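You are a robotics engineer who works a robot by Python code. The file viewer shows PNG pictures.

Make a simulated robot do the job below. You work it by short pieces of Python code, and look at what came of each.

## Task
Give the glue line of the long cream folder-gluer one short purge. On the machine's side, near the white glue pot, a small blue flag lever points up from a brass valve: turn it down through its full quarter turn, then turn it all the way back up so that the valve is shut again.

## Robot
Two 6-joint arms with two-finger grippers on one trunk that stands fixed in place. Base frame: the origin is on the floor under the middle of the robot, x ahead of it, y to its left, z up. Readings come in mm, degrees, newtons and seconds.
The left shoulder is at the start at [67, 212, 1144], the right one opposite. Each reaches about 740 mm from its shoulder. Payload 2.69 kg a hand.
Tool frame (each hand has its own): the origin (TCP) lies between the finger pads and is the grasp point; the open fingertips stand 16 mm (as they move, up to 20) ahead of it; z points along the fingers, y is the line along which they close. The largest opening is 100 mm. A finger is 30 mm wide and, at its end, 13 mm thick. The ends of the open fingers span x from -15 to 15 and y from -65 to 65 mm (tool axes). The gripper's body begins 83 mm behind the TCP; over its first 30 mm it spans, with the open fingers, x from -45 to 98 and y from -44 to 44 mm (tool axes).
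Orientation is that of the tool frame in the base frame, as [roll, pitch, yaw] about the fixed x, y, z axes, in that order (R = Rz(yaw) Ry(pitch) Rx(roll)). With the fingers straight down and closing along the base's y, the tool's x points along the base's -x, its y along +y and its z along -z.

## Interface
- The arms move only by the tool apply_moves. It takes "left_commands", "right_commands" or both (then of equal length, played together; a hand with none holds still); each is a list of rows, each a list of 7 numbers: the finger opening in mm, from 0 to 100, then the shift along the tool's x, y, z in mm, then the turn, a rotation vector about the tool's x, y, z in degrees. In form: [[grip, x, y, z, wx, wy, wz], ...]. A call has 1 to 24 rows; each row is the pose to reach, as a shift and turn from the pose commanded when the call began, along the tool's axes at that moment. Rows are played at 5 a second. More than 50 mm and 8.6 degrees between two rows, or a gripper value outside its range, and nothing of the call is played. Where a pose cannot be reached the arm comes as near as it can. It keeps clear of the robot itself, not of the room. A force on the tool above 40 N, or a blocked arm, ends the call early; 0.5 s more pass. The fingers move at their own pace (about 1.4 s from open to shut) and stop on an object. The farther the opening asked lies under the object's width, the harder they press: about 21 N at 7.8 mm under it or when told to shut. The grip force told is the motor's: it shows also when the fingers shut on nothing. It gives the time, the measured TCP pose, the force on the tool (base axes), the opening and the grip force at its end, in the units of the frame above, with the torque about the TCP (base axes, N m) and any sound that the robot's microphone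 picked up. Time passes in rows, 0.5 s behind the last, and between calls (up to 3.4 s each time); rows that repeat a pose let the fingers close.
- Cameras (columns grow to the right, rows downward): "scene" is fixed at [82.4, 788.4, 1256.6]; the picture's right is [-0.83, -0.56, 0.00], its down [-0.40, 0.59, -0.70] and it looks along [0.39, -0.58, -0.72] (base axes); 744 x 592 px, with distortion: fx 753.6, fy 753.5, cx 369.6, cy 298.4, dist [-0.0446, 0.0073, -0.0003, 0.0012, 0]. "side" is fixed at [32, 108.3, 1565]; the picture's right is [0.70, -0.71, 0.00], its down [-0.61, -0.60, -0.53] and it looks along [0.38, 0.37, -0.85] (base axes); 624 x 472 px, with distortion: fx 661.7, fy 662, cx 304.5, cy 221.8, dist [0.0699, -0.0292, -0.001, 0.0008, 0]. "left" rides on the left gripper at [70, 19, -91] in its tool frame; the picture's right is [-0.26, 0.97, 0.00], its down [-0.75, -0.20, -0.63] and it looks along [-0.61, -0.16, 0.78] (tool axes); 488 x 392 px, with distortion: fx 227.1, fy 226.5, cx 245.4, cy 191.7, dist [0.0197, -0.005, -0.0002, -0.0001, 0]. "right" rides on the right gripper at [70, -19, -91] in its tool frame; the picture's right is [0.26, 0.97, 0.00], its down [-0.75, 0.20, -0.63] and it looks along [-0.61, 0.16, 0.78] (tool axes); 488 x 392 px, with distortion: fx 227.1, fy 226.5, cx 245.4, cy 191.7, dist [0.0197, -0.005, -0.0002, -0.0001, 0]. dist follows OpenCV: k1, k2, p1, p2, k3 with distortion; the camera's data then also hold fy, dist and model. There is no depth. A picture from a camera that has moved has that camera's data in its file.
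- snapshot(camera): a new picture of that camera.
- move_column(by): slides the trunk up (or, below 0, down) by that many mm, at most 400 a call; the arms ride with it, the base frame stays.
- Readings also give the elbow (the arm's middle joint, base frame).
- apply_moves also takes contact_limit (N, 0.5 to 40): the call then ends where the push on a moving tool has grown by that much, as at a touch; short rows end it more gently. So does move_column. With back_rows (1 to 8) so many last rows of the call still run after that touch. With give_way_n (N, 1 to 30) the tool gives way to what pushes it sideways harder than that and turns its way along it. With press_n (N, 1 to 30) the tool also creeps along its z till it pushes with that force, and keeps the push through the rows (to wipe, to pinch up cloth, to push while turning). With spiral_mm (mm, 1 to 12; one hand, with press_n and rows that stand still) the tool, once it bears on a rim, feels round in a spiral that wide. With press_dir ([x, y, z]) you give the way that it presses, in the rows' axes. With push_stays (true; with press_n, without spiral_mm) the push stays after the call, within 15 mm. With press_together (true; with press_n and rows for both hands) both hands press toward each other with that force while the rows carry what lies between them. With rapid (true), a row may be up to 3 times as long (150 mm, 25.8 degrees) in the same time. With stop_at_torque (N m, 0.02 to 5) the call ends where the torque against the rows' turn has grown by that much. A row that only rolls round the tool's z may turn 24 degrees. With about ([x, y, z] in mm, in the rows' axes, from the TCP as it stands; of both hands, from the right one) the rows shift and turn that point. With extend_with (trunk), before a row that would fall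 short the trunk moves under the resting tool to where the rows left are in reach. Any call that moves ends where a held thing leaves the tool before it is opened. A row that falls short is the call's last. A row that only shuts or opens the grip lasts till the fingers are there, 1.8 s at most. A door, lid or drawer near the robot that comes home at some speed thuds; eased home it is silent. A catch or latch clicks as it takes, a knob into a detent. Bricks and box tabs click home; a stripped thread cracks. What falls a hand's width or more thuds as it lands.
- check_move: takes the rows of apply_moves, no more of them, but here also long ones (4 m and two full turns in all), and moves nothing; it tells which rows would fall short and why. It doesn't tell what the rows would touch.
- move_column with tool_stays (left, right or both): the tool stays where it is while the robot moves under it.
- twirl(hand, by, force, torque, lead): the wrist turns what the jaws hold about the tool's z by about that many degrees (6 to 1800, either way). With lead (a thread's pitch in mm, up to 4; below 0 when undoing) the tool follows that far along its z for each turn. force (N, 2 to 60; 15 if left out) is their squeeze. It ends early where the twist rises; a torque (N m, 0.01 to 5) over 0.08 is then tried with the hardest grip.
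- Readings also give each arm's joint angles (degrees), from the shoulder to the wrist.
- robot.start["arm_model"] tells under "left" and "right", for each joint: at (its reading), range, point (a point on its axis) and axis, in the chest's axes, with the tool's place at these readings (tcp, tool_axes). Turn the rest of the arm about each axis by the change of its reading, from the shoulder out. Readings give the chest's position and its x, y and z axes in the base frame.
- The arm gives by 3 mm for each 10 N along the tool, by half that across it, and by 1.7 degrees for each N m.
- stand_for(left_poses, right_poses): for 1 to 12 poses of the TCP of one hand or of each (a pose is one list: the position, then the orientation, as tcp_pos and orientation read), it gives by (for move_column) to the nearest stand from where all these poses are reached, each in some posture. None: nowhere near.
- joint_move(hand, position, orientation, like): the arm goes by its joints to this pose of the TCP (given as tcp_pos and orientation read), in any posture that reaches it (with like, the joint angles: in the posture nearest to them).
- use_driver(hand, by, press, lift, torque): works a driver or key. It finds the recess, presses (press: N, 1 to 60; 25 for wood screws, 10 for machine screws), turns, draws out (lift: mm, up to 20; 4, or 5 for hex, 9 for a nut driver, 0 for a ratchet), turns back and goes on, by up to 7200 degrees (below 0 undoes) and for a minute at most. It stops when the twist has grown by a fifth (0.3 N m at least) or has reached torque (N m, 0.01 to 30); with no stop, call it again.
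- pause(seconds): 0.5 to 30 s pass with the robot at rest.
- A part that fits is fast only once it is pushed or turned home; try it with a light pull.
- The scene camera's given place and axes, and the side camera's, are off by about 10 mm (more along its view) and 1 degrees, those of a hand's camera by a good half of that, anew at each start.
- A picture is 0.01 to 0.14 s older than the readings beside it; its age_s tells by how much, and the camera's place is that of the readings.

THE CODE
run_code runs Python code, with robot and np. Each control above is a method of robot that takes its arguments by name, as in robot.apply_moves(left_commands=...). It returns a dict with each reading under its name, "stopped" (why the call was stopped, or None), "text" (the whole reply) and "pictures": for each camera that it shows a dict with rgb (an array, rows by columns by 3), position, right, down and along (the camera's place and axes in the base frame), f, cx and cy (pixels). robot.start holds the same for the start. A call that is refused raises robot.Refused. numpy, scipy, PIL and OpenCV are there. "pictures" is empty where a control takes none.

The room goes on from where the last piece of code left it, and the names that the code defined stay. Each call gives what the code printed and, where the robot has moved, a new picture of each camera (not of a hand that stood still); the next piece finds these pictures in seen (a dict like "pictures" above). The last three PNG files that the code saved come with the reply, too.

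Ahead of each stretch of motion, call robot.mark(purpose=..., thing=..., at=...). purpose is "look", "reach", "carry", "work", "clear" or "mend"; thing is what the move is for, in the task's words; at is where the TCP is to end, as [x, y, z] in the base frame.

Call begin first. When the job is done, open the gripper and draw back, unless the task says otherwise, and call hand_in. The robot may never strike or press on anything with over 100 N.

Request:
begin()

```text
The code runs in /workdir/runs/start0.
t: 0.0
left_tcp_pos: [320.5, 443.1, 888.3]
left_orientation: [180.0, 0.0, -180.0]
left_ft_force: [-0.8, -0.5, -0.7]
left_wrist_torque: [0.0, 0.02, -0.04]
left_grip_width: 100.0
left_finger_force: 0.1
left_joint angles: [-8.5, 84.0, 0.0, 125.3, 80.6, -86.7, 32.6]
left_elbow: [77.6, 498.2, 1110.3]
right_tcp_pos: [466.1, -211.6, 764.8]
right_orientation: [-180.0, -0.1, -180.0]
right_ft_force: [0.2, 0.1, -0.3]
right_wrist_torque: [0.0, -0.01, 0.01]
right_grip_width: 100.0
right_finger_force: 0.1
right_joint angles: [28.5, -1.3, 0.0, 86.1, 0.8, -113.2, 9.0]
right_elbow: [233.2, -190.5, 904.5]
trunk travel left (down, up): [-702.0, 238.0]
chest position: [0.5, 1.2, 1144.7]
chest axes: [[1.0, 0.0, -0.0001], [0.0, 1.0, -0.0001], [0.0001, 0.0001, 1.0]]
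at 0 s; pictures: scene, right, left, side
```

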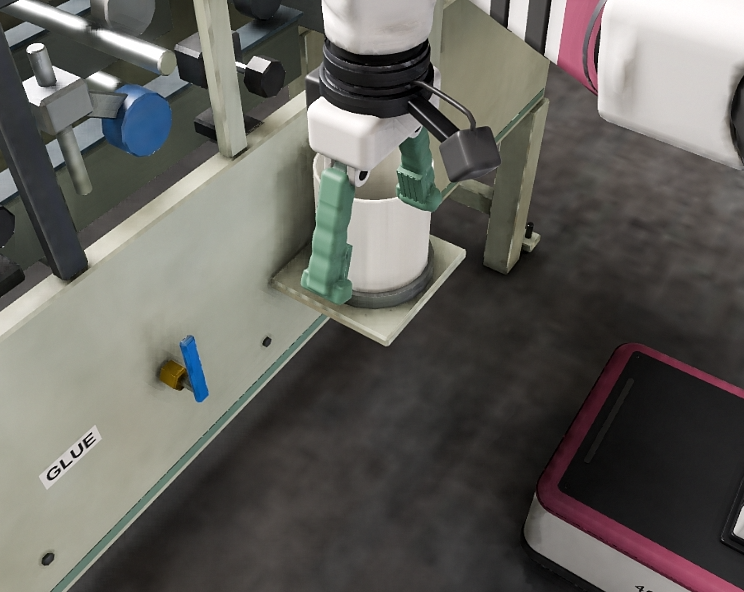

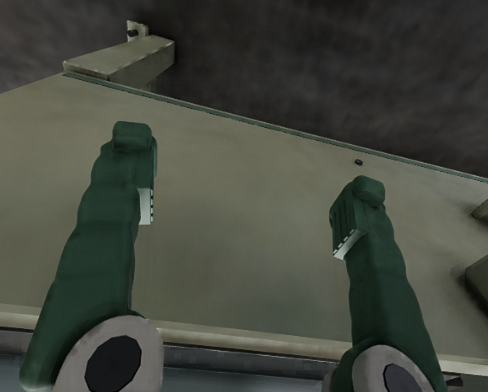

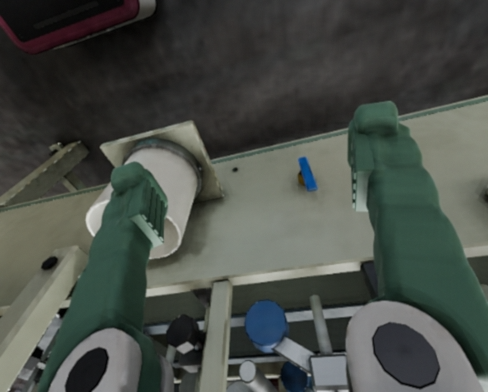

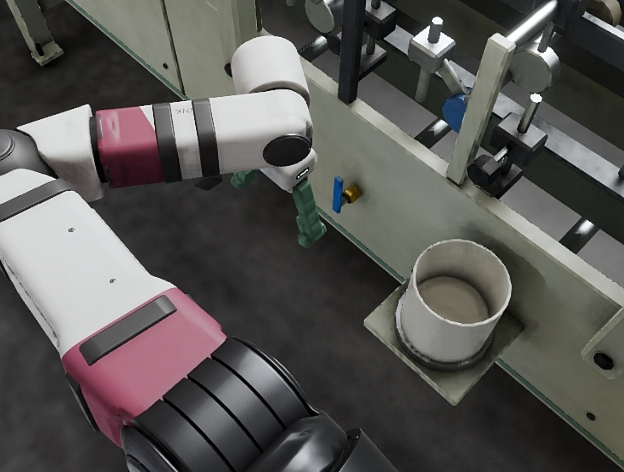

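```python
import numpy as np, cv2
from PIL import Image
S=robot.start
print(S.keys())
for k,v in S['pictures'].items():
    print(k,{a:b for a,b in v.items() if a!='rgb'})
print(S['arm_model'])
def crop(p,box,s,name):
    im=Image.fromarray(p['rgb']).crop(box); im=im.resize((im.width*s,im.height*s),Image.BICUBIC); im.save(name)
P=S['pictures']
crop(P['scene'],(140,320,240,420),9,'a.png')
crop(P['side'],(310,160,380,230),12,'b.png')
crop(P['left'],(280,145,340,205),14,'c.png')
```

```text
dict_keys(['stopped', 'text', 't', 'left_tcp_pos', 'left_orientation', 'left_ft_force', 'left_wrist_torque', 'left_grip_width', 'left_finger_force', 'left_joint angles', 'left_elbow', 'right_tcp_pos', 'right_orientation', 'right_ft_force', 'right_wrist_torque', 'right_grip_width', 'right_finger_force', 'right_joint angles', 'right_elbow', 'trunk travel left (down, up)', 'chest position', 'chest axes', 'pictures', 'arm_model'])
scene {'position': array([  82.4,  788.4, 1256.6]), 'right': array([-0.8283, -0.5602,  0.    ]), 'down': array([-0.4013,  0.5934, -0.6977]), 'along': array([ 0.3909, -0.578 , -0.7164]), 'f': 753.6, 'cx': 369.6, 'cy': 298.4, 'fy': 753.5, 'dist': array([-0.0446,  0.0073, -0.0003,  0.0012,  0.    ]), 'model': 'radial', 'age_s': 0.135}
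right {'position': array([ 396.4, -230.2,  856.1]), 'right': array([-2.557e-01,  9.668e-01, -8.000e-04]), 'down': array([0.7506, 0.199 , 0.6301]), 'along': array([ 0.6093,  0.1605, -0.7765]), 'f': 227.1, 'cx': 245.4, 'cy': 191.7, 'fy': 226.5, 'dist': array([ 0.0197, -0.005 , -0.0002, -0.0001,  0.    ]), 'model': 'radial', 'age_s': 0.136}
left {'position': array([252.4, 461.6, 979.5]), 'right': array([2.577e-01, 9.663e-01, 1.000e-04]), 'down': array([ 0.7504, -0.2002,  0.6298]), 'along': array([ 0.6086, -0.1622, -0.7767]), 'f': 227.1, 'cx': 245.4, 'cy': 191.7, 'fy': 226.5, 'dist': array([ 0.0197, -0.005 , -0.0002, -0.0001,  0.    ]), 'model': 'radial', 'age_s': 0.104}
side {'position': array([  32. ,  108.3, 1565. ]), 'right': array([ 0.7006, -0.7135,  0.    ]), 'down': array([-0.6068, -0.5959, -0.526 ]), 'along': array([ 0.3753,  0.3685, -0.8505]), 'f': 661.7, 'cx': 304.5, 'cy': 221.8, 'fy': 662.0, 'dist': array([ 0.0699, -0.0292, -0.001 ,  0.0008,  0.    ]), 'model': 'radial', 'age_s': 0.105}
{'left': {'at': [-8.52, 84.01, 0.0, 125.31, 80.57, -86.7, 32.64], 'range': [[-66.0, 170.0], [-23.0, 147.0], [0.0, 0.0], [2.0, 144.0], [-164.0, 164.0], [-115.0, 115.0], [-172.0, 172.0]], 'point': [[69.9, 147.8, 0.1], [67.0, 212.0, 0.3], [62.0, 297.7, -8.3], [77.5, 498.9, -32.4], [155.2, 481.4, -41.2], [320.5, 443.2, -50.4], [320.5, 443.2, -105.4]], 'axis': [[0.0, -0.9553, -0.2957], [0.989, 0.0438, -0.1415], [0.0, 0.0, 0.0], [-0.1361, -0.1072, -0.9849], [-0.8407, 0.5384, 0.0576], [-0.5393, -0.8421, -0.0002], [-0.0001, -0.0001, 1.0]], 'slides': [False, False, False, False, False, False, False], 'tcp': [320.5, 443.2, -255.4], 'tool_axes': [[-1.0, 0.0, -0.0001], [0.0, 1.0, 0.0001], [0.0001, 0.0001, -1.0]]}, 'right': {'at': [28.47, -1.35, 0.0, 86.12, 0.83, -113.21, 9.04], 'range': [[-66.0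, 170.0], [-23.0, 147.0], [0.0, 0.0], [2.0, 144.0], [-164.0, 164.0], [-115.0, 115.0], [-172.0, 172.0]], 'point': [[69.9, -148.2, 0.0], [78.9, -211.7, 2.2], [117.9, -206.8, -74.6], [233.1, -191.3, -241.3], [312.3, -179.1, -236.9], [466.5, -212.2, -173.8], [466.5, -212.2, -228.8]], 'axis': [[0.0, -0.9554, 0.2954], [-0.879, -0.1408, -0.4555], [0.0, 0.0, 0.0], [0.1515, -0.9884, 0.0131], [0.9076, 0.1444, 0.3942], [0.1571, -0.9876, -0.0002], [0.0002, 0.0002, -1.0]], 'slides': [False, False, False, False, False, False, False], 'tcp': [466.5, -212.2, -378.8], 'tool_axes': [[-1.0, 0.0, -0.0002], [0.0, 1.0, 0.0002], [0.0002, 0.0002, -1.0]]}}
at 0 s; pictures: a.png, b.png, c.png
```

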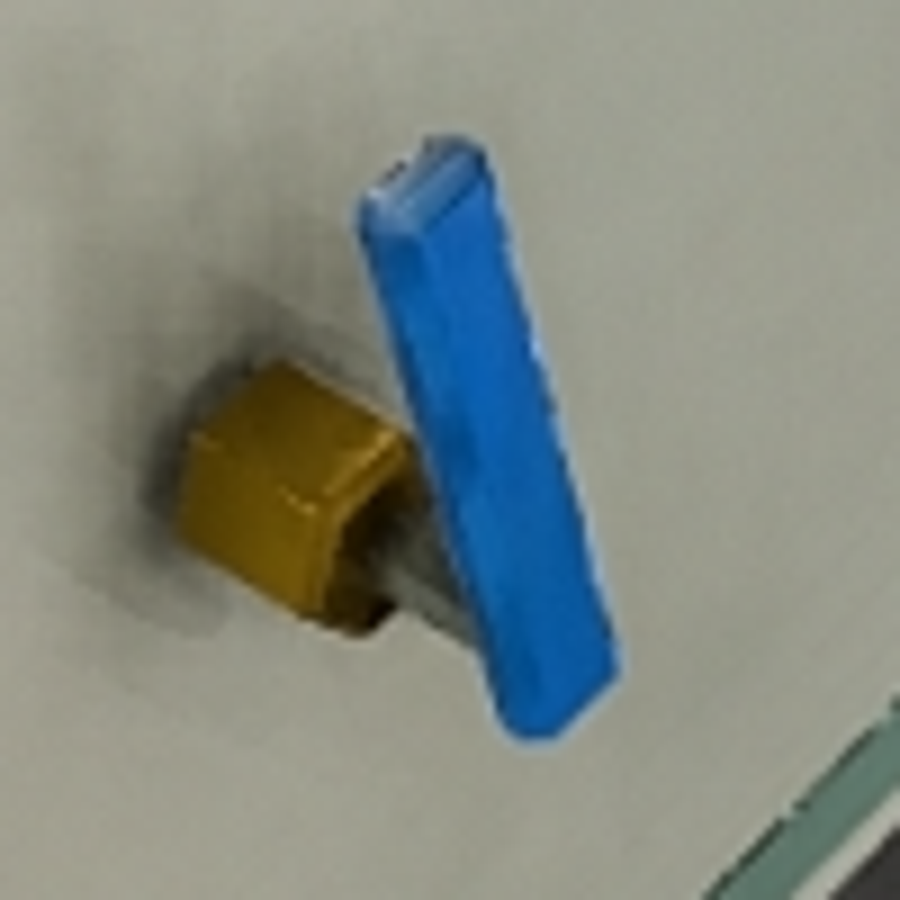

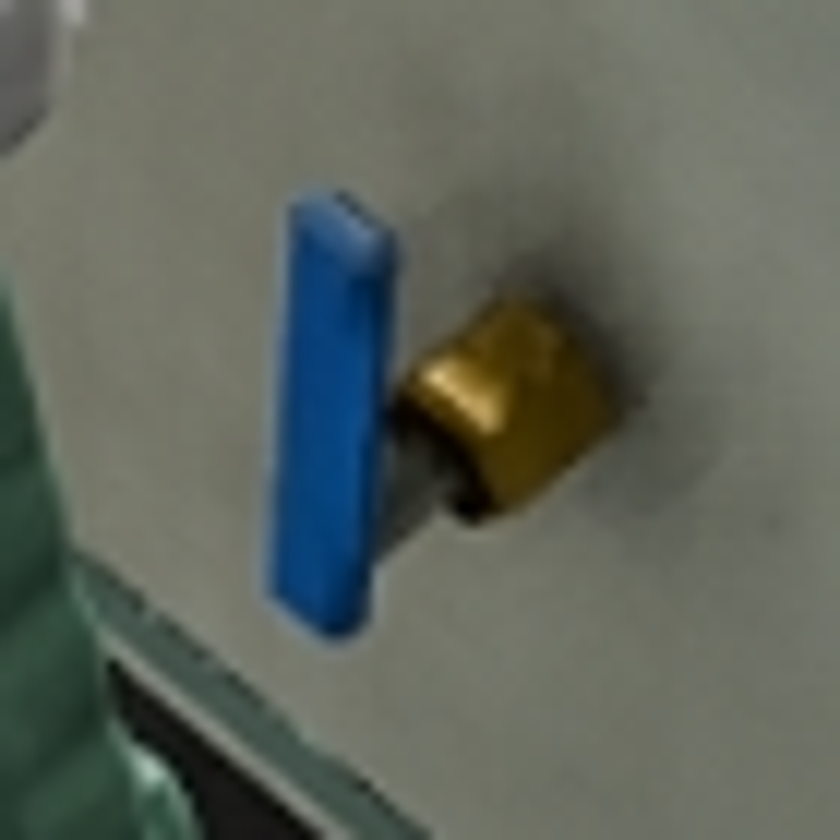

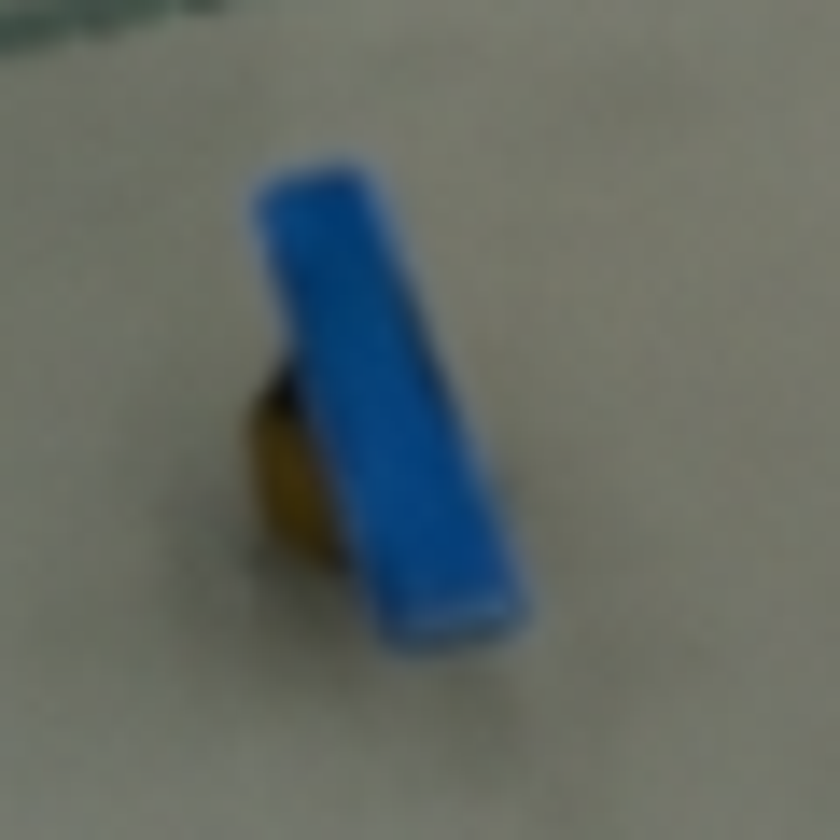

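```python
def ray(p,uv):
    K=np.array([[p['f'],0,p['cx']],[0,p['fy'],p['cy']],[0,0,1]])
    x,y=cv2.undistortPoints(np.array([[uv]],float),K,np.array(p['dist']))[0,0]
    d=x*p['right']+y*p['down']+p['along']
    return np.array(p['position']),d/np.linalg.norm(d)
def proj(p,X):
    K=np.array([[p['f'],0,p['cx']],[0,p['fy'],p['cy']],[0,0,1]])
    X=np.atleast_2d(X)-p['position']
    c=np.stack([X@p['right'],X@p['down'],X@p['along']],1)
    return cv2.projectPoints(c,np.zeros(3),np.zeros(3),K,np.array(p['dist']))[0][:,0]
def tri(rs):
    A=np.zeros((3,3));b=np.zeros(3)
    for o,d in rs:
        M=np.eye(3)-np.outer(d,d);A+=M;b+=M@o
    X=np.linalg.solve(A,b)
    return X,[round(float(np.linalg.norm(np.cross(X-o,d))),1) for o,d in rs]
sc=lambda u,v:(140+u/9-.5,320+v/9-.5)
si=lambda u,v:(310+u/12-.5,160+v/12-.5)
le=lambda u,v:(280+u/14-.5,145+v/14-.5)
for n,a,b,c in [('top',(425,185),(343,232),(455,630)),('botfront',(578,712),(300,620),(310,178)),('topfront',(455,205),(325,250),(450,605))]:
    rs=[ray(P['scene'],sc(*a)),ray(P['side'],si(*b)),ray(P['left'],le(*c))]
    print(n,tri(rs),tri(rs[:2]),tri([rs[0],rs[2]]),tri(rs[1:]))
print('valve front',tri([ray(P['scene'],sc(385,540)),ray(P['side'],si(440,455))]))
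print('valve back',tri([ray(P['scene'],sc(240,455)),ray(P['side'],si(560,365))]))
# bolt
print('bolt',tri([ray(P['scene'],(266.5,342)),ray(P['left'],(235,169.5))]))
for k in P: Image.fromarray(P[k]['rgb']).resize((P[k]['rgb'].shape[1]*2,P[k]['rgb'].shape[0]*2),Image.BICUBIC).save(k+'.png') if k!='right' else None
```

```text
top (array([494.63265273, 497.81576577, 710.59175293]), [4.4, 7.9, 9.9]) (array([497.54714596, 493.84720255, 713.11190639]), [3.8, 3.8]) (array([479.95048627, 501.71078555, 723.02384646]), [4.4, 4.4]) (array([522.38124651, 512.0029977 , 670.92552828]), [3.0, 3.0])
botfront (array([490.44250582, 498.52893195, 621.56945864]), [4.0, 8.6, 10.7]) (array([494.64185676, 494.16929053, 622.05724904]), [3.7, 3.7]) (array([474.35883879, 503.60089073, 639.74992124]), [3.8, 3.8]) (array([519.72169695, 514.03004203, 569.88574205]), [4.7, 4.7])
topfront (array([490.86870567, 497.65867647, 710.2246591 ]), [4.4, 8.1, 9.6]) (array([493.77094293, 493.73261501, 712.48608492]), [4.1, 4.1]) (array([476.21858567, 501.55315322, 722.66903424]), [4.0, 4.0]) (array([518.46156725, 511.76686676, 670.73303832]), [3.1, 3.1])
valve front (array([522.70441412, 493.98541006, 633.96645383]), [3.7, 3.7])
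valve back (array([547.45864564, 493.26175703, 631.5148298 ]), [3.5, 3.5])
bolt (array([507.51151102, 372.02223019, 579.38257181]), [4.6, 4.6])
at 0 s; pictures: scene.png, left.png, side.png
```

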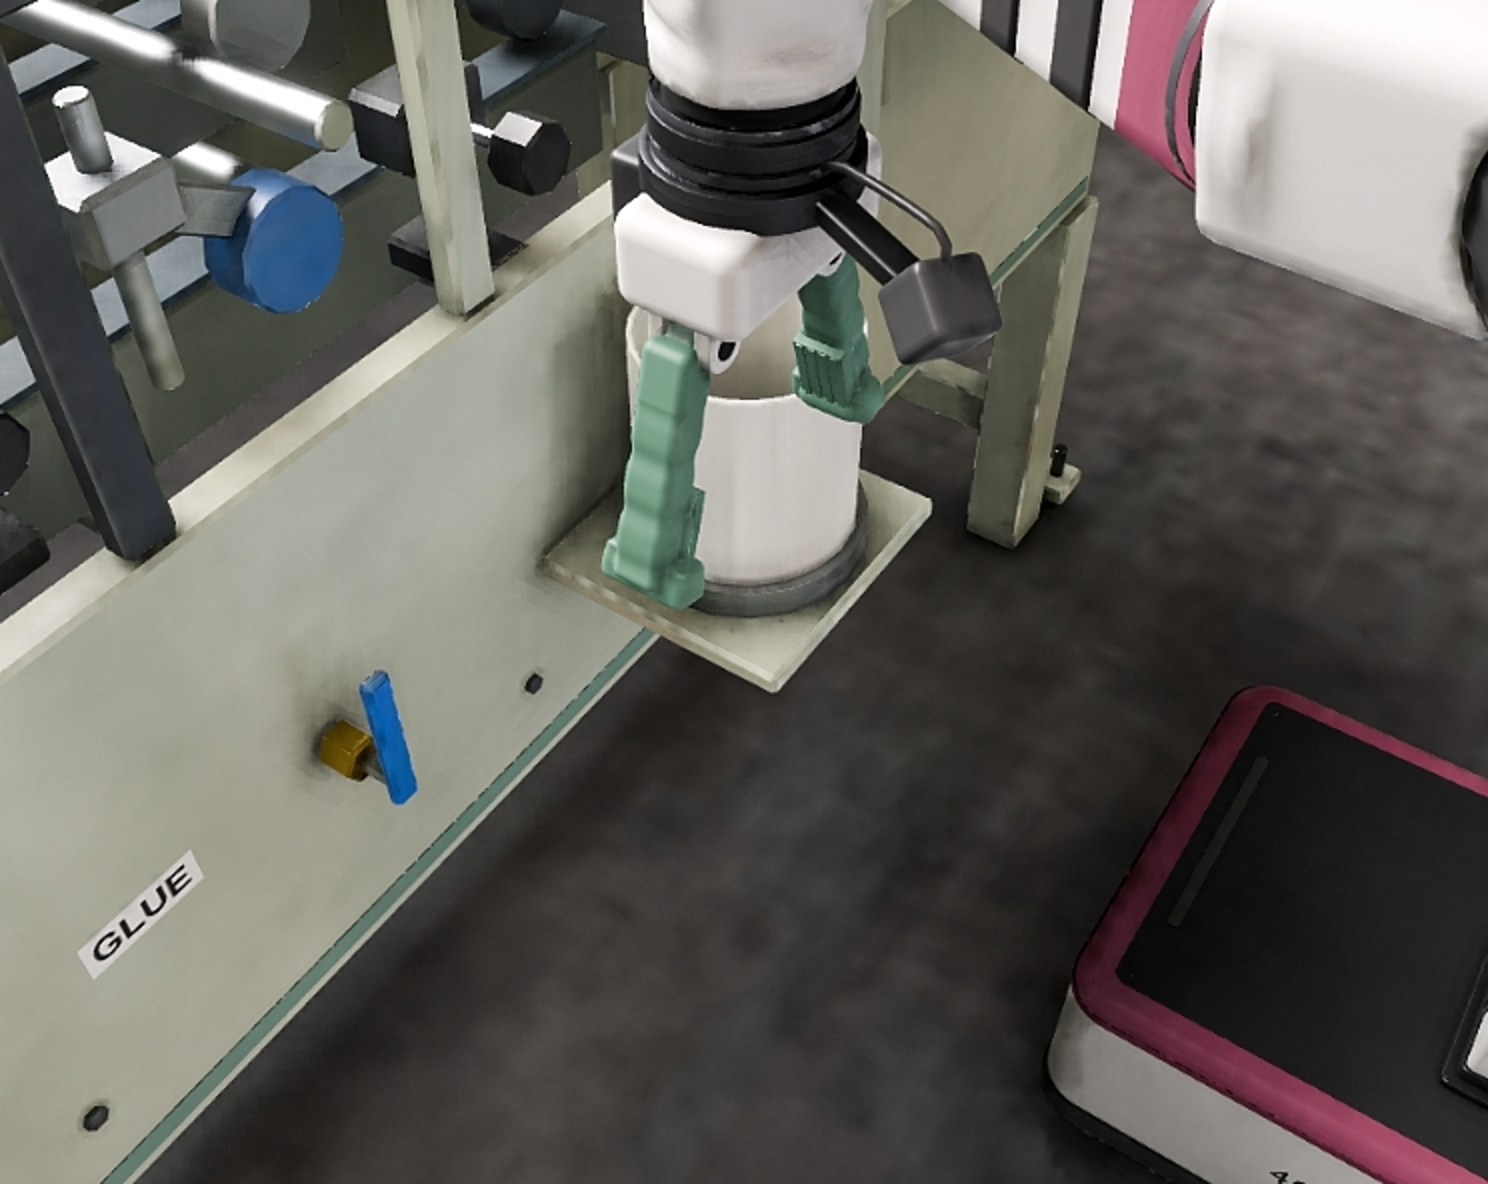

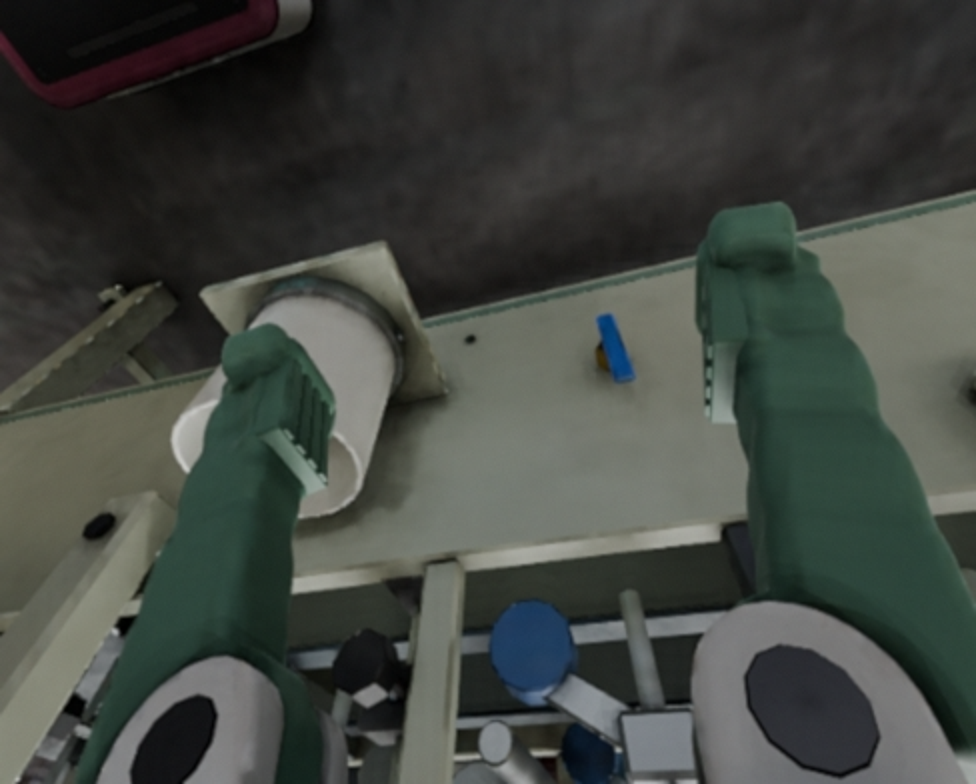

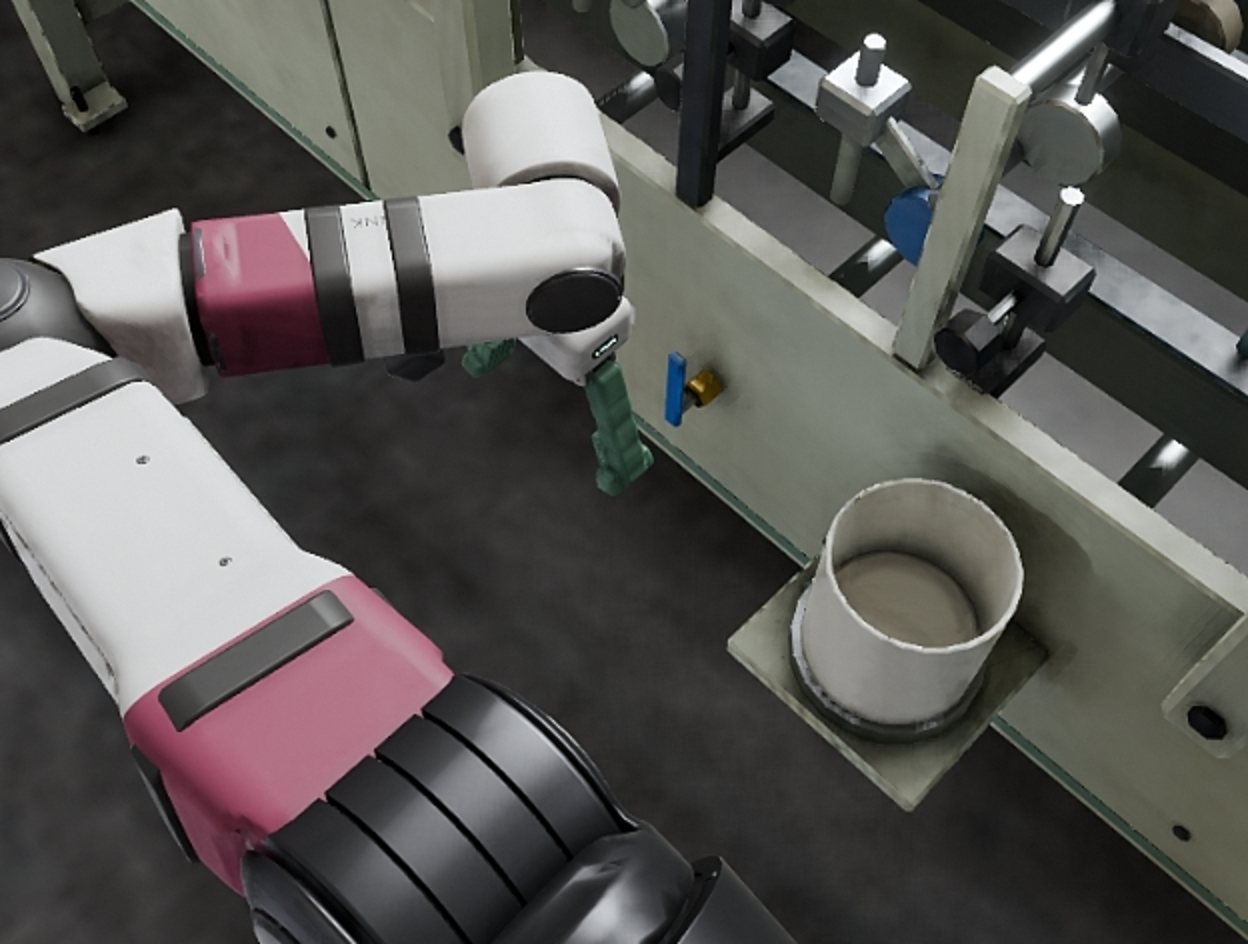

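```python
def hdir(p,a,b):
    o,d1=ray(p,a);_,d2=ray(p,b)
    n=np.cross(d1,d2);d=np.cross(n,[0,0,1]);d/=np.linalg.norm(d)
    if d[1]<0:d=-d
    return np.degrees(np.arctan2(-d[0],d[1])),n/np.linalg.norm(n),o
h=lambda u,v:(u/2-.25,v/2-.25)
L={}
for n,c,a,b in [('scene stripe','scene',h(118,1183),h(650,637)),('scene top','scene',h(0,678),h(610,205)),
 ('left stripe','left',h(430,322),h(975,199)),('left stripe2','left',h(0,420),h(975,199)),('left top','left',h(297,577),h(720,526)),
 ('side stripe','side',h(140,5),h(1247,925)),('side top','side',h(620,158),h(1247,613)),('right stripe','right',(66,73),(487,180)),('right top','right',(0,313),(487,358))]:
    L[n]=hdir(P[c],a,b);print(n,L[n][0])
def onx(p,uv,x):
    o,d=ray(p,uv);return o+d*(x-o[0])/d[0]
for x in (530,548):
  print(x)
  for n,c,a in [('scene stripe','scene',h(118,1183)),('scene stripe','scene',h(650,637)),('scene top','scene',h(0,678)),('scene top','scene',h(610,205)),
   ('left stripe','left',h(430,322)),('left stripe','left',h(975,199)),('left stripe','left',h(0,420)),('left top','left',h(297,577)),('left top','left',h(720,526)),
   ('side stripe','side',h(140,5)),('side stripe','side',h(1247,925)),('side top','side',h(620,158)),('side top','side',h(1247,613)),('right stripe','right',(66,73)),('right stripe','right',(487,180)),('right top','right',(0,313)),('right top','right',(487,358))]:
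    print(n,onx(P[c],a,x).round())
print('shelf',tri([ray(P['scene'],h(775,683)),ray(P['side'],h(729,641)),ray(P['left'],h(385,243))]))
print('shelf',tri([ray(P['scene'],h(931,501)),ray(P['side'],h(909,803)),ray(P['left'],h(202,292))]))
Image.fromarray(P['right']['rgb']).resize((976,784),Image.BICUBIC).save('right.png')
```

```text
scene stripe 0.01646302524993008
scene top 1.6598727361598187
left stripe -0.6933557318909346
left stripe2 -0.45295065622080793
left top -2.388696735928214
side stripe -0.5074262728467913
side top -0.4190108687254276
right stripe 0.19423337226454765
right top 1.3553768716849333
530
scene stripe [530. 704. 491.]
scene stripe [530. 237. 491.]
scene top [530. 635. 824.]
scene top [530. 248. 835.]
left stripe [530. 305. 471.]
left stripe [530. 909. 485.]
left stripe [ 530. -390.  466.]
left top [530. 238. 806.]
left top [530. 536. 814.]
side stripe [ 530. 1341.  536.]
side stripe [530. -75. 509.]
side top [530. 587. 847.]
side top [530.  73. 842.]
right stripe [ 530. -451.  506.]
right stripe [530. 282. 500.]
right top [ 530. -310.  810.]
right top [530. -31. 807.]
548
scene stripe [548. 701. 460.]
scene stripe [548. 215. 460.]
scene top [548. 629. 807.]
scene top [548. 227. 818.]
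left stripe [548. 295. 439.]
left stripe [548. 938. 453.]
left stripe [ 548. -445.  433.]
left top [548. 224. 795.]
left top [548. 540. 803.]
side stripe [ 548. 1385.  499.]
side stripe [548. -82. 471.]
side top [548. 604. 821.]
side top [548.  72. 815.]
right stripe [ 548. -481.  459.]
right stripe [548. 351. 452.]
right top [ 548. -321.  803.]
right top [548.  -5. 801.]
shelf (array([375.32654143, 330.61695212, 624.43980672]), [7.3, 9.9, 13.0])
shelf (array([375.33371573, 155.66479773, 623.34733003]), [10.8, 7.0, 13.9])
at 0 s; pictures: right.png
```

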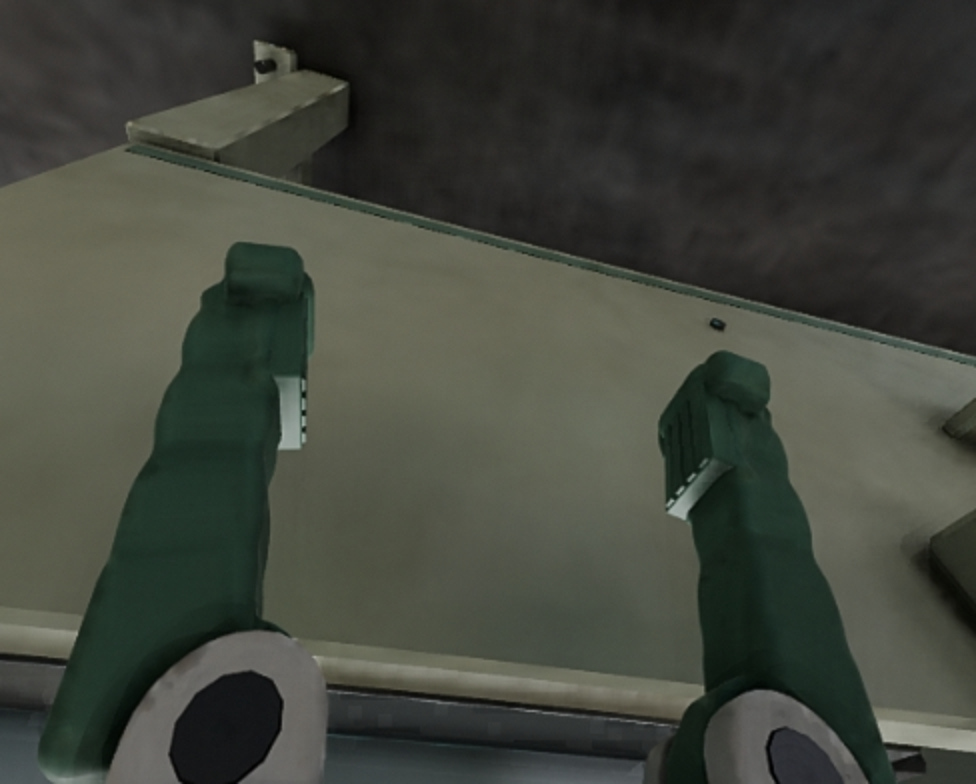

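```python
from scipy.spatial.transform import Rotation as Rot
from scipy.optimize import least_squares
AM=S['arm_model']
def fk(q,hand='left',pts=False):
    m=AM[hand];R=np.eye(3);t=np.zeros(3);out=[]
    for i in range(7):
        p=np.array(m['point'][i]);out.append(R@p+t)
        if i==2:continue
        a=np.array(m['axis'][i]);a=a/np.linalg.norm(a)
        Ri=Rot.from_rotvec(a*np.radians(q[i]-m['at'][i])).as_matrix()
        t=R@(p-Ri@p)+t;R=R@Ri
    T=R@np.array(m['tcp'])+t;A=R@np.array(m['tool_axes']).T
    return (T,A,out) if pts else (T,A)
def ik(pos,R,q0,chest,hand='left'):
    idx=[0,1,3,4,5,6]
    def f(x):
        q=np.zeros(7);q[idx]=x;T,A=fk(q,hand)
        return np.r_[T+chest-pos,200*Rot.from_matrix(A@R.T).as_rotvec()]
    rg=np.array(AM[hand]['range'])[idx]
    r=least_squares(f,np.array(q0)[idx],bounds=(rg[:,0],rg[:,1]))
    q=np.zeros(7);q[idx]=r.x;return q,np.linalg.norm(r.fun)
Rg=np.array([[0,0,1],[0,1,0],[-1,0,0.]])
piv=np.array([495,497,635.])
def arc(th,r=35,piv=piv):
    Rx=Rot.from_euler('x',th,degrees=True).as_matrix()
    return piv+Rx@np.array([0,0,r]),Rx@Rg
R0=Rot.from_euler('xyz',S['left_orientation'],degrees=True).as_matrix()
np.set_printoptions(suppress=True,precision=1,linewidth=160)
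for dz in (-150,-200,-250,-300):
    ch=np.array(S['chest position'])+[0,0,dz];q=np.array(S['left_joint angles'])
    p0=np.array(S['left_tcp_pos'])+[0,0,dz];p1=np.array([430,497,670.])
    rv=Rot.from_matrix(Rg@R0.T).as_rotvec()
    print('dz',dz)
    for s in np.linspace(0,1,9):
        q,e=ik(p0+(p1-p0)*s,Rot.from_rotvec(rv*s).as_matrix()@R0,q,ch)
        if s in(0.25,.5,.75,1):print('  ',s,q,round(e,1))
    qg,e=ik(*arc(0),q,ch);print('  grasp',qg,round(e,1),fk(qg,pts=True)[2][3]+ch)
    for sg in(-1,1):
        q=qg
        for th in(30,60,95):q,e=ik(*arc(sg*th),q,ch)
        print('  ',sg,q,round(e,1))
poses=[list(arc(t)[0])+list(Rot.from_matrix(arc(t)[1]).as_euler('xyz',degrees=True)) for t in(-92,-45,1,45,92)]
print(robot.stand_for(left_poses=poses))
print('knob',tri([ray(P['scene'],(265,77)),ray(P['side'],(482,172)),ray(P['left'],(183,332))]))
```

```text
dz -150
   0.25 [-33.7  95.1   0.  127.2  57.4 -42.4  43.6] 0.0
   0.5 [-32.   69.6   0.  120.5  32.4 -32.   38.1] 0.0
   0.75 [-25.9  49.3   0.  105.   22.3  -8.5  25.9] 0.0
   1.0 [-13.1  35.6   0.   74.4   8.7  28.3  27.5] 0.0
  grasp [ 0.2 33.5  0.  60.3 -0.1 29.5 33.6] 0.0 [ 98.9 372.1 755.1]
   -1 [ 20.   33.    0.   10.5  -6.1  60.3 130.1] 0.4
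   1 [  1.6  26.9   0.   55.9  -0.5  32.5 -67.7] 0.0
dz -200
   0.25 [-38.2 103.6   0.  126.9  56.7 -35.2  49.9] 6.0
   0.5 [-37.9  80.2   0.  121.5  25.3 -25.4  53.6] 0.0
   0.75 [-29.   56.2   0.  106.6   3.3  -6.8  51.3] 0.0
   1.0 [-19.1  43.3   0.   93.2  31.   16.2  12.1] 0.0
  grasp [ -8.1  45.7   0.   93.8  72.6   4.4 -27. ] 8.0 [ 59.1 419.4 742.8]
   -1 [-5.8 44.3  0.  86.3 73.5  4.  66.2] 30.1
   1 [  -7.6   38.3    0.    93.7   77.9    3.1 -134.6] 10.5
dz -250
   0.25 [-35.  104.    0.  127.3  60.4 -38.5  48.3] 13.8
   0.5 [-49.   97.2   0.  111.5 -19.8  -9.4 111. ] 4.3
   0.75 [-31.6  66.4   0.  105.8 -22.3  -6.1  86.6] 8.8
   1.0 [-25.8  63.9   0.  110.1  95.3  18.6 -34.7] 0.0
  grasp [-10.4  59.5   0.  100.3 110.    7.5 -51.1] 0.0 [ 55.4 461.5 747.8]
   -1 [-7.7 49.6  0.  90.7 68.5  5.2 76.3] 15.2
   1 [  -9.5   50.5    0.   100.1  112.8    5.6 -157.8] 0.0
dz -300
   0.25 [-31.6 104.6   0.  127.5  64.5 -41.8  46.6] 20.9
   0.5 [-47.6  98.6   0.  112.7 -16.4 -11.4 109.2] 23.5
   0.75 [-44.8  96.8   0.  102.2 -80.  -21.9 172. ] 11.9
   1.0 [-28.5  75.4   0.   96.1 -98.1 -24.6 172. ] 22.3
  grasp [ -11.2   66.7    0.    88.4 -105.4   -9.6  172. ] 24.4 [ 57.5 477.9 729.7]
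   -1 [-9.3 56.   0.  93.8 62.7  6.7 88.1] 1.7
   1 [  -8.9   62.3    0.    87.4 -144.5  -10.9  112. ] 0.0
{'stopped': None, 'text': 'by: -400.0', 'by': -400.0, 'pictures': {}}
knob (array([545.8, 296.1, 873.6]), [8.8, 3.5, 9.5])
at 0 s; pictures: scene, side
```

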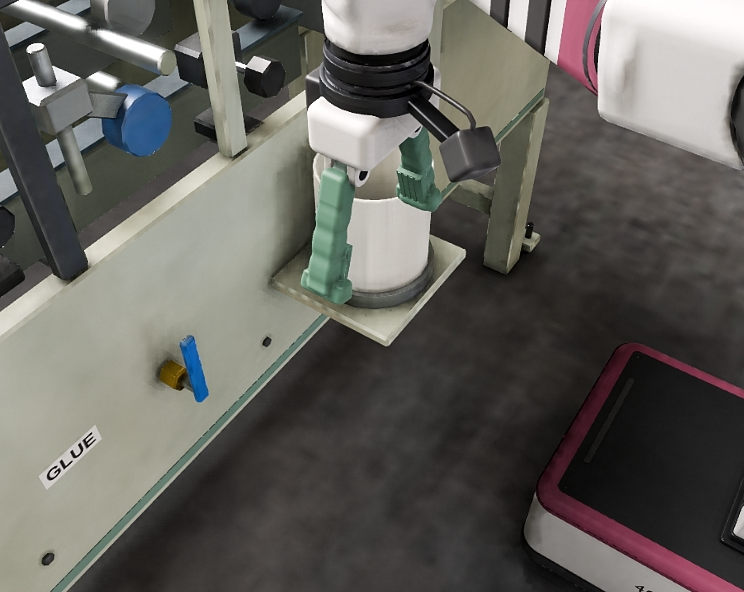

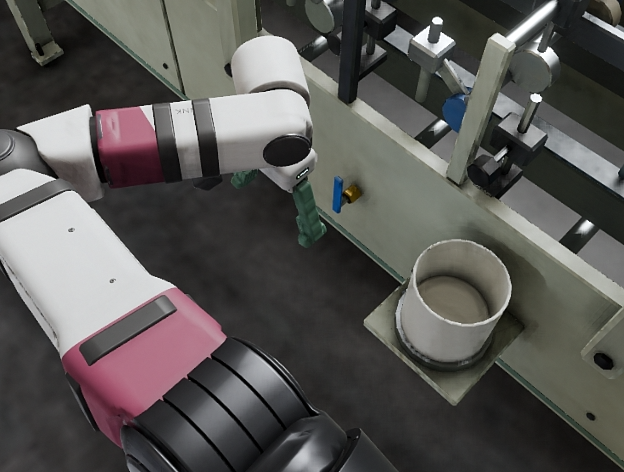

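```python
def jac(q):
    T,A=fk(q);J=[]
    for i in [0,1,3,4,5,6]:
        d=np.array(q,float);d[i]+=.01;T2,A2=fk(d)
        J.append(np.r_[T2-T,200*Rot.from_matrix(A2@A.T).as_rotvec()]/np.radians(.01))
    return np.linalg.svd(np.array(J))[1][-1]
rng=np.random.default_rng(0)
rg=np.array(AM['left']['range'])
def allik(pos,R,ch,n=25):
    sol=[]
    for k in range(n):
        q0=rg[:,0]+(rg[:,1]-rg[:,0])*rng.uniform(.05,.95,7)
        q,e=ik(pos,R,q0,ch)
        if e<.3 and not any(np.abs(q-s).max()<2 for s in sol):sol.append(q)
    return sol
for dz in (-150,-165,-180,-200,-350,-400,-450):
    ch=np.array(S['chest position'])+[0,0,dz]
    print('dz',dz)
    for qg in allik(*arc(0,25),ch,14):
        txt=''
        for sg in(-1,1):
            q=qg;em=0;sm=1e9
            for th in range(10,101,15):
                q,e=ik(*arc(sg*th,25),q,ch);em=max(e,em);sm=min(sm,jac(q))
            txt+=f' | {q} e{em:.1f} s{sm:.0f}'
        print('  ',qg,f's{jac(qg):.0f}',txt)
```

```text
dz -150
   [ 1.5 32.6  0.  56.4 -0.7 32.2 33.3] s46  | [ 13.   32.2   0.   26.3  -4.3  51.2 134.6] e0.0 s20 | [  2.9  27.8   0.   52.   -0.9  35.1 -71.4] e0.0 s45
dz -165
   [-0.4 34.   0.  62.1  0.2 28.3 33.8] s45  | [  8.   33.5   0.   38.6  -3.3  43.7 135.7] e0.0 s33 | [  0.7  29.    0.   58.5  -0.3  30.7 -70.8] e0.0 s45
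dz -180
   [-2.  35.4  0.  67.3  1.5 24.6 34. ] s42  | [  4.9  34.8   0.   46.9  -2.4  38.5 136.7] e0.0 s40 | [ -1.1  30.2   0.   64.3   0.5  26.8 -70.3] e0.0 s41
dz -200
   [-3.9 37.5  0.  73.7  3.9 20.  33.8] s35  | [  1.8  36.7   0.   55.6  -1.1  32.7 137.7] e0.0 s36 | [ -3.1  31.9   0.   71.2   2.1  21.8 -70.1] e0.0 s32
dz -350
   [-15.   82.9   0.  109.9 134.3  19.2 -53.7] s34  | [-13.1  74.2   0.  103.  117.7  12.4  55.3] e0.0 s23 | [ -12.8   74.9    0.   110.7  141.4   17.4 -168.4] e0.0 s35
   [ -12.1   79.3    0.    87.5 -127.1  -13.5 -153.4] s27  | [  -9.5   75.6    0.    81.8 -148.   -15.5  -35.8] e0.0 s28 | [ -17.   110.3    0.   110.2 -164.    17.8 -172. ] e100.9 s3
dz -400
   [-20.6  98.9   0.  114.1 133.9  28.9 -39.3] s33  | [-17.1  87.8   0.  107.4 125.   19.7  60.4] e0.0 s33 | [ -15.4   88.7    0.   115.7  143.6   25.2 -158.3] e0.0 s33
   [ -16.6   90.1    0.    89.6 -108.5  -16.7 -161.4] s26  | [ -13.    85.3    0.    84.2 -131.2  -16.   -42.9] e0.0 s27 | [ -13.6  113.4    0.   110.3 -164.    19.4 -172. ] e80.5 s1
dz -450
at 0 s; pictures: none, as the robot has not moved
```

```python
def pose(r,h='left'):
    return np.array(r[h+'_tcp_pos'],float),Rot.from_euler('xyz',r[h+'_orientation'],degrees=True).as_matrix()
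def rows(p0,R0,path):
    return [[float(g)]+[float(v) for v in R0.T@(p-p0)]+[float(v) for v in Rot.from_matrix(R0.T@R).as_rotvec(degrees=True)] for g,p,R in path]
def ease(n):
    t=np.arange(1,n+1)/n
    return 0.5*t+0.5*(1-np.cos(np.pi*t))/2
dz=-175
p0=np.array(S['left_tcp_pos'])+[0,0,dz];p1=np.array([435,497,665.])
rv=Rot.from_matrix(Rg@R0.T).as_rotvec()
ch=np.array(S['chest position'])+[0,0,dz]
for name,fp in [('lin',lambda s:p0+(p1-p0)*s),('early',lambda s:p0+(p1-p0)*np.array([s,s,1-(1-s)**2])+np.array([0,0,-30])*np.sin(np.pi*s))]:
    path=[(100-50*s,fp(s),Rot.from_rotvec(rv*s).as_matrix()@R0) for s in ease(15)]
    q=np.array(S['left_joint angles'])
    print(name)
    for g,p,R in path:
        q,e=ik(p,R,q,ch);print(p,q,round(e,1),round(jac(q)))
    print(robot.check_move(left_commands=rows(p0,R0,path))['text'])
```

```text
lin
[324.9 445.2 711.4] [-12.5  86.9   0.  126.4  78.8 -79.1  33.3] 0.0 30
[330.6 447.9 709. ] [-18.2  91.2   0.  127.2  76.3 -68.4  34.6] 0.0 24
[337.4 451.1 706.2] [-26.   96.8   0.  127.7  71.7 -54.7  37.9] 0.0 15
[345.2 454.7 702.9] [-37.4 104.3   0.  127.1  61.4 -37.   46.9] 0.2 0
[353.9 458.8 699.2] [-38.1  97.4   0.  126.3  50.5 -34.9  49.4] 0.0 10
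[363.2 463.2 695.3] [-35.8  87.    0.  125.1  42.2 -35.2  46.9] 0.0 27
[372.8 467.7 691.2] [-34.   77.5   0.  122.7  34.8 -32.8  43.8] 0.0 44
[382.7 472.4 687.1] [-32.1  68.8   0.  119.2  28.5 -28.1  40.3] 0.0 57
[392.3 476.9 683. ] [-30.   61.1   0.  114.7  23.5 -21.5  37. ] 0.0 53
[401.6 481.3 679.1] [-27.7  54.6   0.  109.3  19.4 -13.5  34.1] 0.0 40
[410.3 485.4 675.4] [-25.1  49.3   0.  103.2  16.1  -5.   32.2] 0.0 22
[418.1 489.  672.1] [-22.2  45.    0.   96.2  11.6   4.1  32.6] 0.5 0
[424.9 492.2 669.3] [-19.6  42.1   0.   91.7  15.9  10.6  25.8] 0.0 11
[430.6 494.9 666.9] [-16.9  39.6   0.   85.6  13.7  17.8  25.9] 0.0 26
[435. 497. 665.] [-14.5  37.8   0.   80.6  12.8  23.5  25.5] 0.0 35
left hand would fall short: row 5 (row 5: the arm can't take that pose from this posture; short by 11.0 mm and 7.0 degrees; another posture of the arm reaches the last pose; with extend_with the robot looks for a place from which the rows are in reach)
early
[324.9 445.2 706. ] [-11.9  84.3   0.  126.1  77.1 -81.   32.9] 0.0 33
[330.6 447.9 696.9] [-15.8  84.4   0.  126.5  72.6 -74.1  33.1] 0.0 32
[337.4 451.1 686.7] [-19.7  83.    0.  126.5  66.5 -67.2  33.3] 0.0 34
[345.2 454.7 675.8] [-22.9  79.5   0.  125.9  59.1 -60.9  33.1] 0.0 40
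[353.9 458.8 665.4] [-25.1  74.2   0.  124.4  51.2 -54.9  31.9] 0.0 49
[363.2 463.2 656.4] [-26.4  68.2   0.  122.   44.  -48.3  29.7] 0.0 60
[372.8 467.7 649.5] [-27.   62.2   0.  118.7  37.9 -40.6  27.1] 0.0 66
[382.7 472.4 645.4] [-26.9  56.8   0.  114.7  33.4 -31.9  24.4] 0.0 62
[392.3 476.9 644.1] [-26.1  52.3   0.  110.3  30.3 -22.7  21.7] 0.0 51
[401.6 481.3 645.3] [-24.9  48.6   0.  105.6  29.  -13.7  18.8] 0.0 37
[410.3 485.4 648.4] [-23.2  45.8   0.  101.4  30.6  -5.4  14.4] 0.0 22
[418.1 489.  652.6] [-21.7  44.7   0.   99.   40.9   1.    3. ] 0.0 11
[424.9 492.2 657.2] [-20.9  47.4   0.  100.3  71.2   5.  -24.6] 3.1 0
[430.6 494.9 661.4] [-16.3  38.8   0.   83.7  11.6  19.1  27.3] 0.0 29
[435. 497. 665.] [-14.5  37.8   0.   80.6  12.8  23.5  25.5] 0.0 35
left hand would fall short: row 14, 15 (row 14: the arm can't take that pose from this posture; short by 9.0 mm and 6.0 degrees; another posture of the arm reaches the last pose; with extend_with the robot looks for a place from which the rows are in reach)
at 0 s; pictures: scene, side
```

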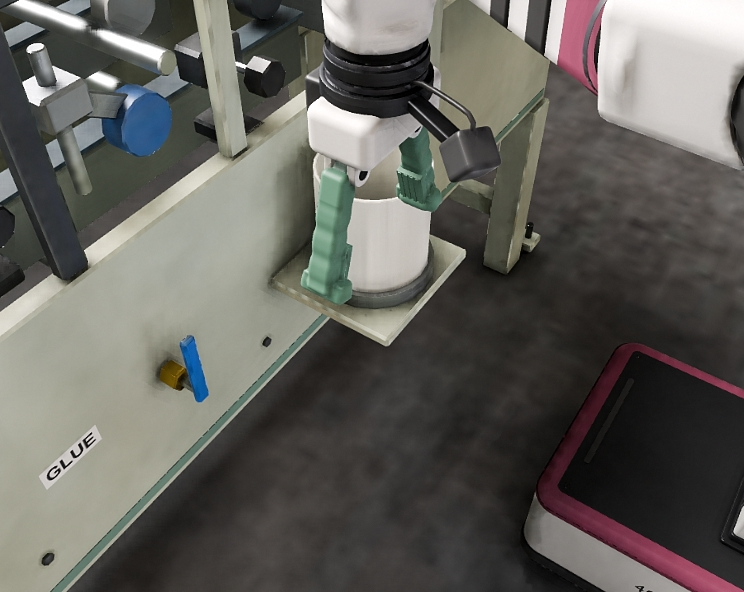

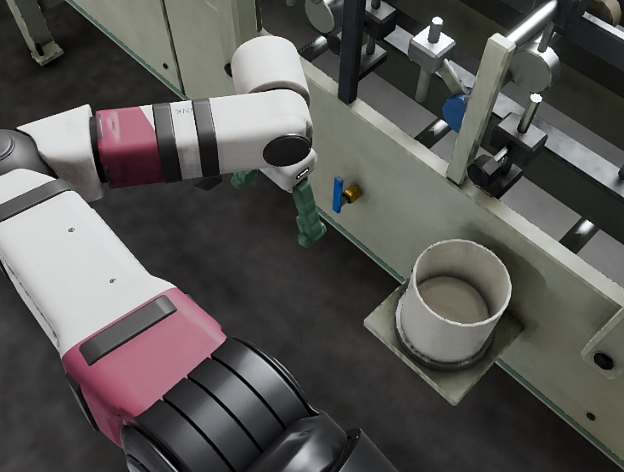

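```python
q0=np.array(S['left_joint angles'])
for p1 in (np.array([435,497,665.]),np.array([420,497,665.])):
  q1,e=ik(p1,Rg,[-14.5,37.8,0,80.6,12.8,23.5,25.5],ch);print(q1,e,jac(q1))
  hp=np.array([[x,y,z] for x in(-15,15) for y in(-65,65) for z in(20,)]+[[x,y,z] for x in(-45,98) for y in(-50,50) for z in(-83,-130)])
  for s in np.linspace(0,1,11):
    T,A,pts=fk(q0+(q1-q0)*s,pts=True);W=T+ch+hp@A.T
    print(round(s,1),T+ch,A[:,2].round(1),'min',W.min(0),'max',W.max(0),'elbow',pts[3]+ch)
```

```text
[-14.5  37.8   0.   80.6  12.8  23.5  25.5] 2.650807965212031e-13 34.62443111009362
0.0 [321.1 444.3 714.3] [ 0. -0. -1.] min [223.  379.3 694.3] max [366.1 509.3 844.3] elbow [ 78.  500.1 937.3]
0.1 [363.1 450.8 701.9] [ 0.2 -0.1 -1. ] min [237.3 383.9 674.8] max [392.8 515.5 841.4] elbow [ 73.3 496.7 914.5]
0.2 [399.9 463.  695.1] [ 0.4 -0.1 -0.9] min [253.3 395.2 663. ] max [428.2 528.3 837.5] elbow [ 68.3 491.4 892.2]
0.3 [429.2 479.  692.3] [ 0.6 -0.1 -0.8] min [269.1 411.2 657. ] max [461.  544.9 831.6] elbow [ 63.1 484.4 870.4]
0.4 [450.2 496.3 691.4] [ 0.7 -0.  -0.7] min [283.4 428.2 655.2] max [483.7 562.4 822.9] elbow [ 57.7 475.5 849.3]
0.5 [462.8 512.2 691.2] [ 0.8  0.  -0.6] min [294.9 440.3 651.8] max [496.5 579.  811.2] elbow [ 52.1 464.9 829.1]
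0.6 [467.7 524.1 690.1] [ 0.9  0.  -0.4] min [303.  449.5 632.7] max [500.4 591.5 796.3] elbow [ 46.6 452.7 809.9]
0.7 [466.1 529.7 687.5] [ 0.9  0.1 -0.3] min [307.6 456.  615.3] max [496.9 597.4 778.3] elbow [ 41.  438.9 791.7]
0.8 [459.4 527.6 682.6] [ 1.   0.1 -0.2] min [309.1 458.4 598.9] max [487.4 595.  757.5] elbow [ 35.5 423.6 774.7]
0.9 [448.7 516.7 675.1] [ 1.   0.  -0.1] min [308.  452.  582.9] max [473.2 583.3 734.5] elbow [ 30.1 407.  759.1]
1.0 [435. 497. 665.] [ 1.  0. -0.] min [305. 432. 567.] max [455. 562. 710.] elbow [ 24.9 389.  744.8]
[-17.5  38.5   0.   83.3  15.6  23.9  23.2] 3.668590305992156e-13 33.284435185974154
0.0 [321.1 444.3 714.3] [ 0. -0. -1.] min [223.  379.3 694.3] max [366.1 509.3 844.3] elbow [ 78.  500.1 937.3]
0.1 [361.  449.1 700.6] [ 0.2 -0.1 -1. ] min [236.1 382.2 673.4] max [390.9 513.7 840.2] elbow [ 72.6 496.8 914.8]
0.2 [395.9 459.5 692.6] [ 0.4 -0.1 -0.9] min [250.7 391.7 660.2] max [423.4 525.8 835.2] elbow [ 66.6 491.6 892.8]
0.3 [424.  473.9 688.5] [ 0.6 -0.1 -0.8] min [265.1 405.9 653. ] max [454.6 541.4 828.4] elbow [ 60.2 484.6 871.4]
0.4 [443.9 490.  686.8] [ 0.7 -0.1 -0.7] min [278.  422.3 650.2] max [476.2 555.5 819.3] elbow [ 53.5 475.9 850.8]
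0.5 [455.6 505.2 686. ] [ 0.8 -0.  -0.6] min [288.2 436.1 648.3] max [488.  571.5 807.3] elbow [ 46.5 465.5 831. ]
0.6 [459.6 517.  685. ] [ 0.9  0.  -0.5] min [294.9 445.8 629. ] max [491.1 584.  792.6] elbow [ 39.3 453.5 812.2]
0.7 [456.8 523.4 682.8] [ 0.9  0.  -0.3] min [298.1 452.5 611.9] max [486.6 590.8 775.1] elbow [ 32.  439.9 794.6]
0.8 [448.6 522.7 679. ] [ 1.   0.  -0.2] min [298.  455.5 596.1] max [475.8 589.9 755.2] elbow [ 24.7 424.8 778.1]
0.9 [436. 514. 673.] [ 1.   0.  -0.1] min [295.1 449.  581.3] max [460.  580.4 733.3] elbow [ 17.5 408.4 763. ]
1.0 [420. 497. 665.] [ 1. -0.  0.] min [290. 432. 567.] max [440. 562. 710.] elbow [ 10.5 390.7 749.3]
at 0 s; pictures: none, as the robot has not moved
```

```python
q1,e=ik(np.array([425,497,665.]),Rg,[-14.5,37.8,0,80.6,12.8,23.5,25.5],ch)
robot.mark(purpose="reach",thing="blue flag lever",at=[425,497,665])
r=robot.joint_move(hand="left",position=[425,497,840],orientation=[0,90,0],like=[float(v) for v in q1])
print(r['text'])
if r['stopped'] is None:
    r=robot.move_column(by=-175)
    print(r['text'])
```

```text
t: 2.7
left_tcp_pos: [425.7, 496.4, 839.8]
left_orientation: [106.1, 89.8, 105.9]
left_ft_force: [0.4, 1.4, -0.2]
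left_wrist_torque: [-0.02, 0.0, 0.01]
left_grip_width: 100.0
left_finger_force: 0.2
left_joint angles: [-16.4, 38.4, 0.0, 82.1, 14.5, 23.9, 24.2]
left_elbow: [11.2, 390.8, 922.5]
right_tcp_pos: [466.1, -211.6, 764.7]
right_orientation: [-180.0, -0.1, -180.0]
right_ft_force: [-0.3, 0.0, 0.0]
right_wrist_torque: [-0.01, -0.01, -0.01]
right_grip_width: 100.0
right_finger_force: 0.2
right_joint angles: [28.5, -1.4, 0.0, 86.1, 0.8, -113.2, 9.0]
right_elbow: [233.2, -190.5, 904.5]
trunk travel left (down, up): [-702.0, 238.0]
chest position: [0.4, 1.0, 1144.7]
chest axes: [[1.0, 0.0, 0.0], [0.0, 1.0, 0.0], [0.0, 0.0, 1.0]]
t: 5.4
left_tcp_pos: [426.7, 496.3, 665.6]
left_orientation: [117.7, 89.8, 117.6]
left_ft_force: [-0.2, -0.7, 0.1]
left_wrist_torque: [0.01, 0.0, -0.02]
left_grip_width: 100.0
left_finger_force: 0.1
left_joint angles: [-16.4, 38.5, 0.0, 82.3, 14.6, 23.7, 24.1]
left_elbow: [14.6, 390.3, 749.3]
right_tcp_pos: [467.1, -212.1, 591.5]
right_orientation: [-180.0, -0.1, -180.0]
right_ft_force: [-0.2, -1.3, 0.5]
right_wrist_torque: [0.0, 0.03, 0.01]
right_grip_width: 100.0
right_finger_force: 0.1
right_joint angles: [28.5, -1.4, 0.0, 86.1, 0.8, -113.3, 9.1]
right_elbow: [233.8, -192.4, 727.3]
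trunk travel left (down, up): [-527.0, 413.0]
chest position: [0.0, 1.1, 970.1]
chest axes: [[1.0, 0.0, 0.0001], [0.0, 1.0, 0.0], [-0.0001, 0.0, 1.0]]
at 5 s; pictures: scene, right, left, side
```

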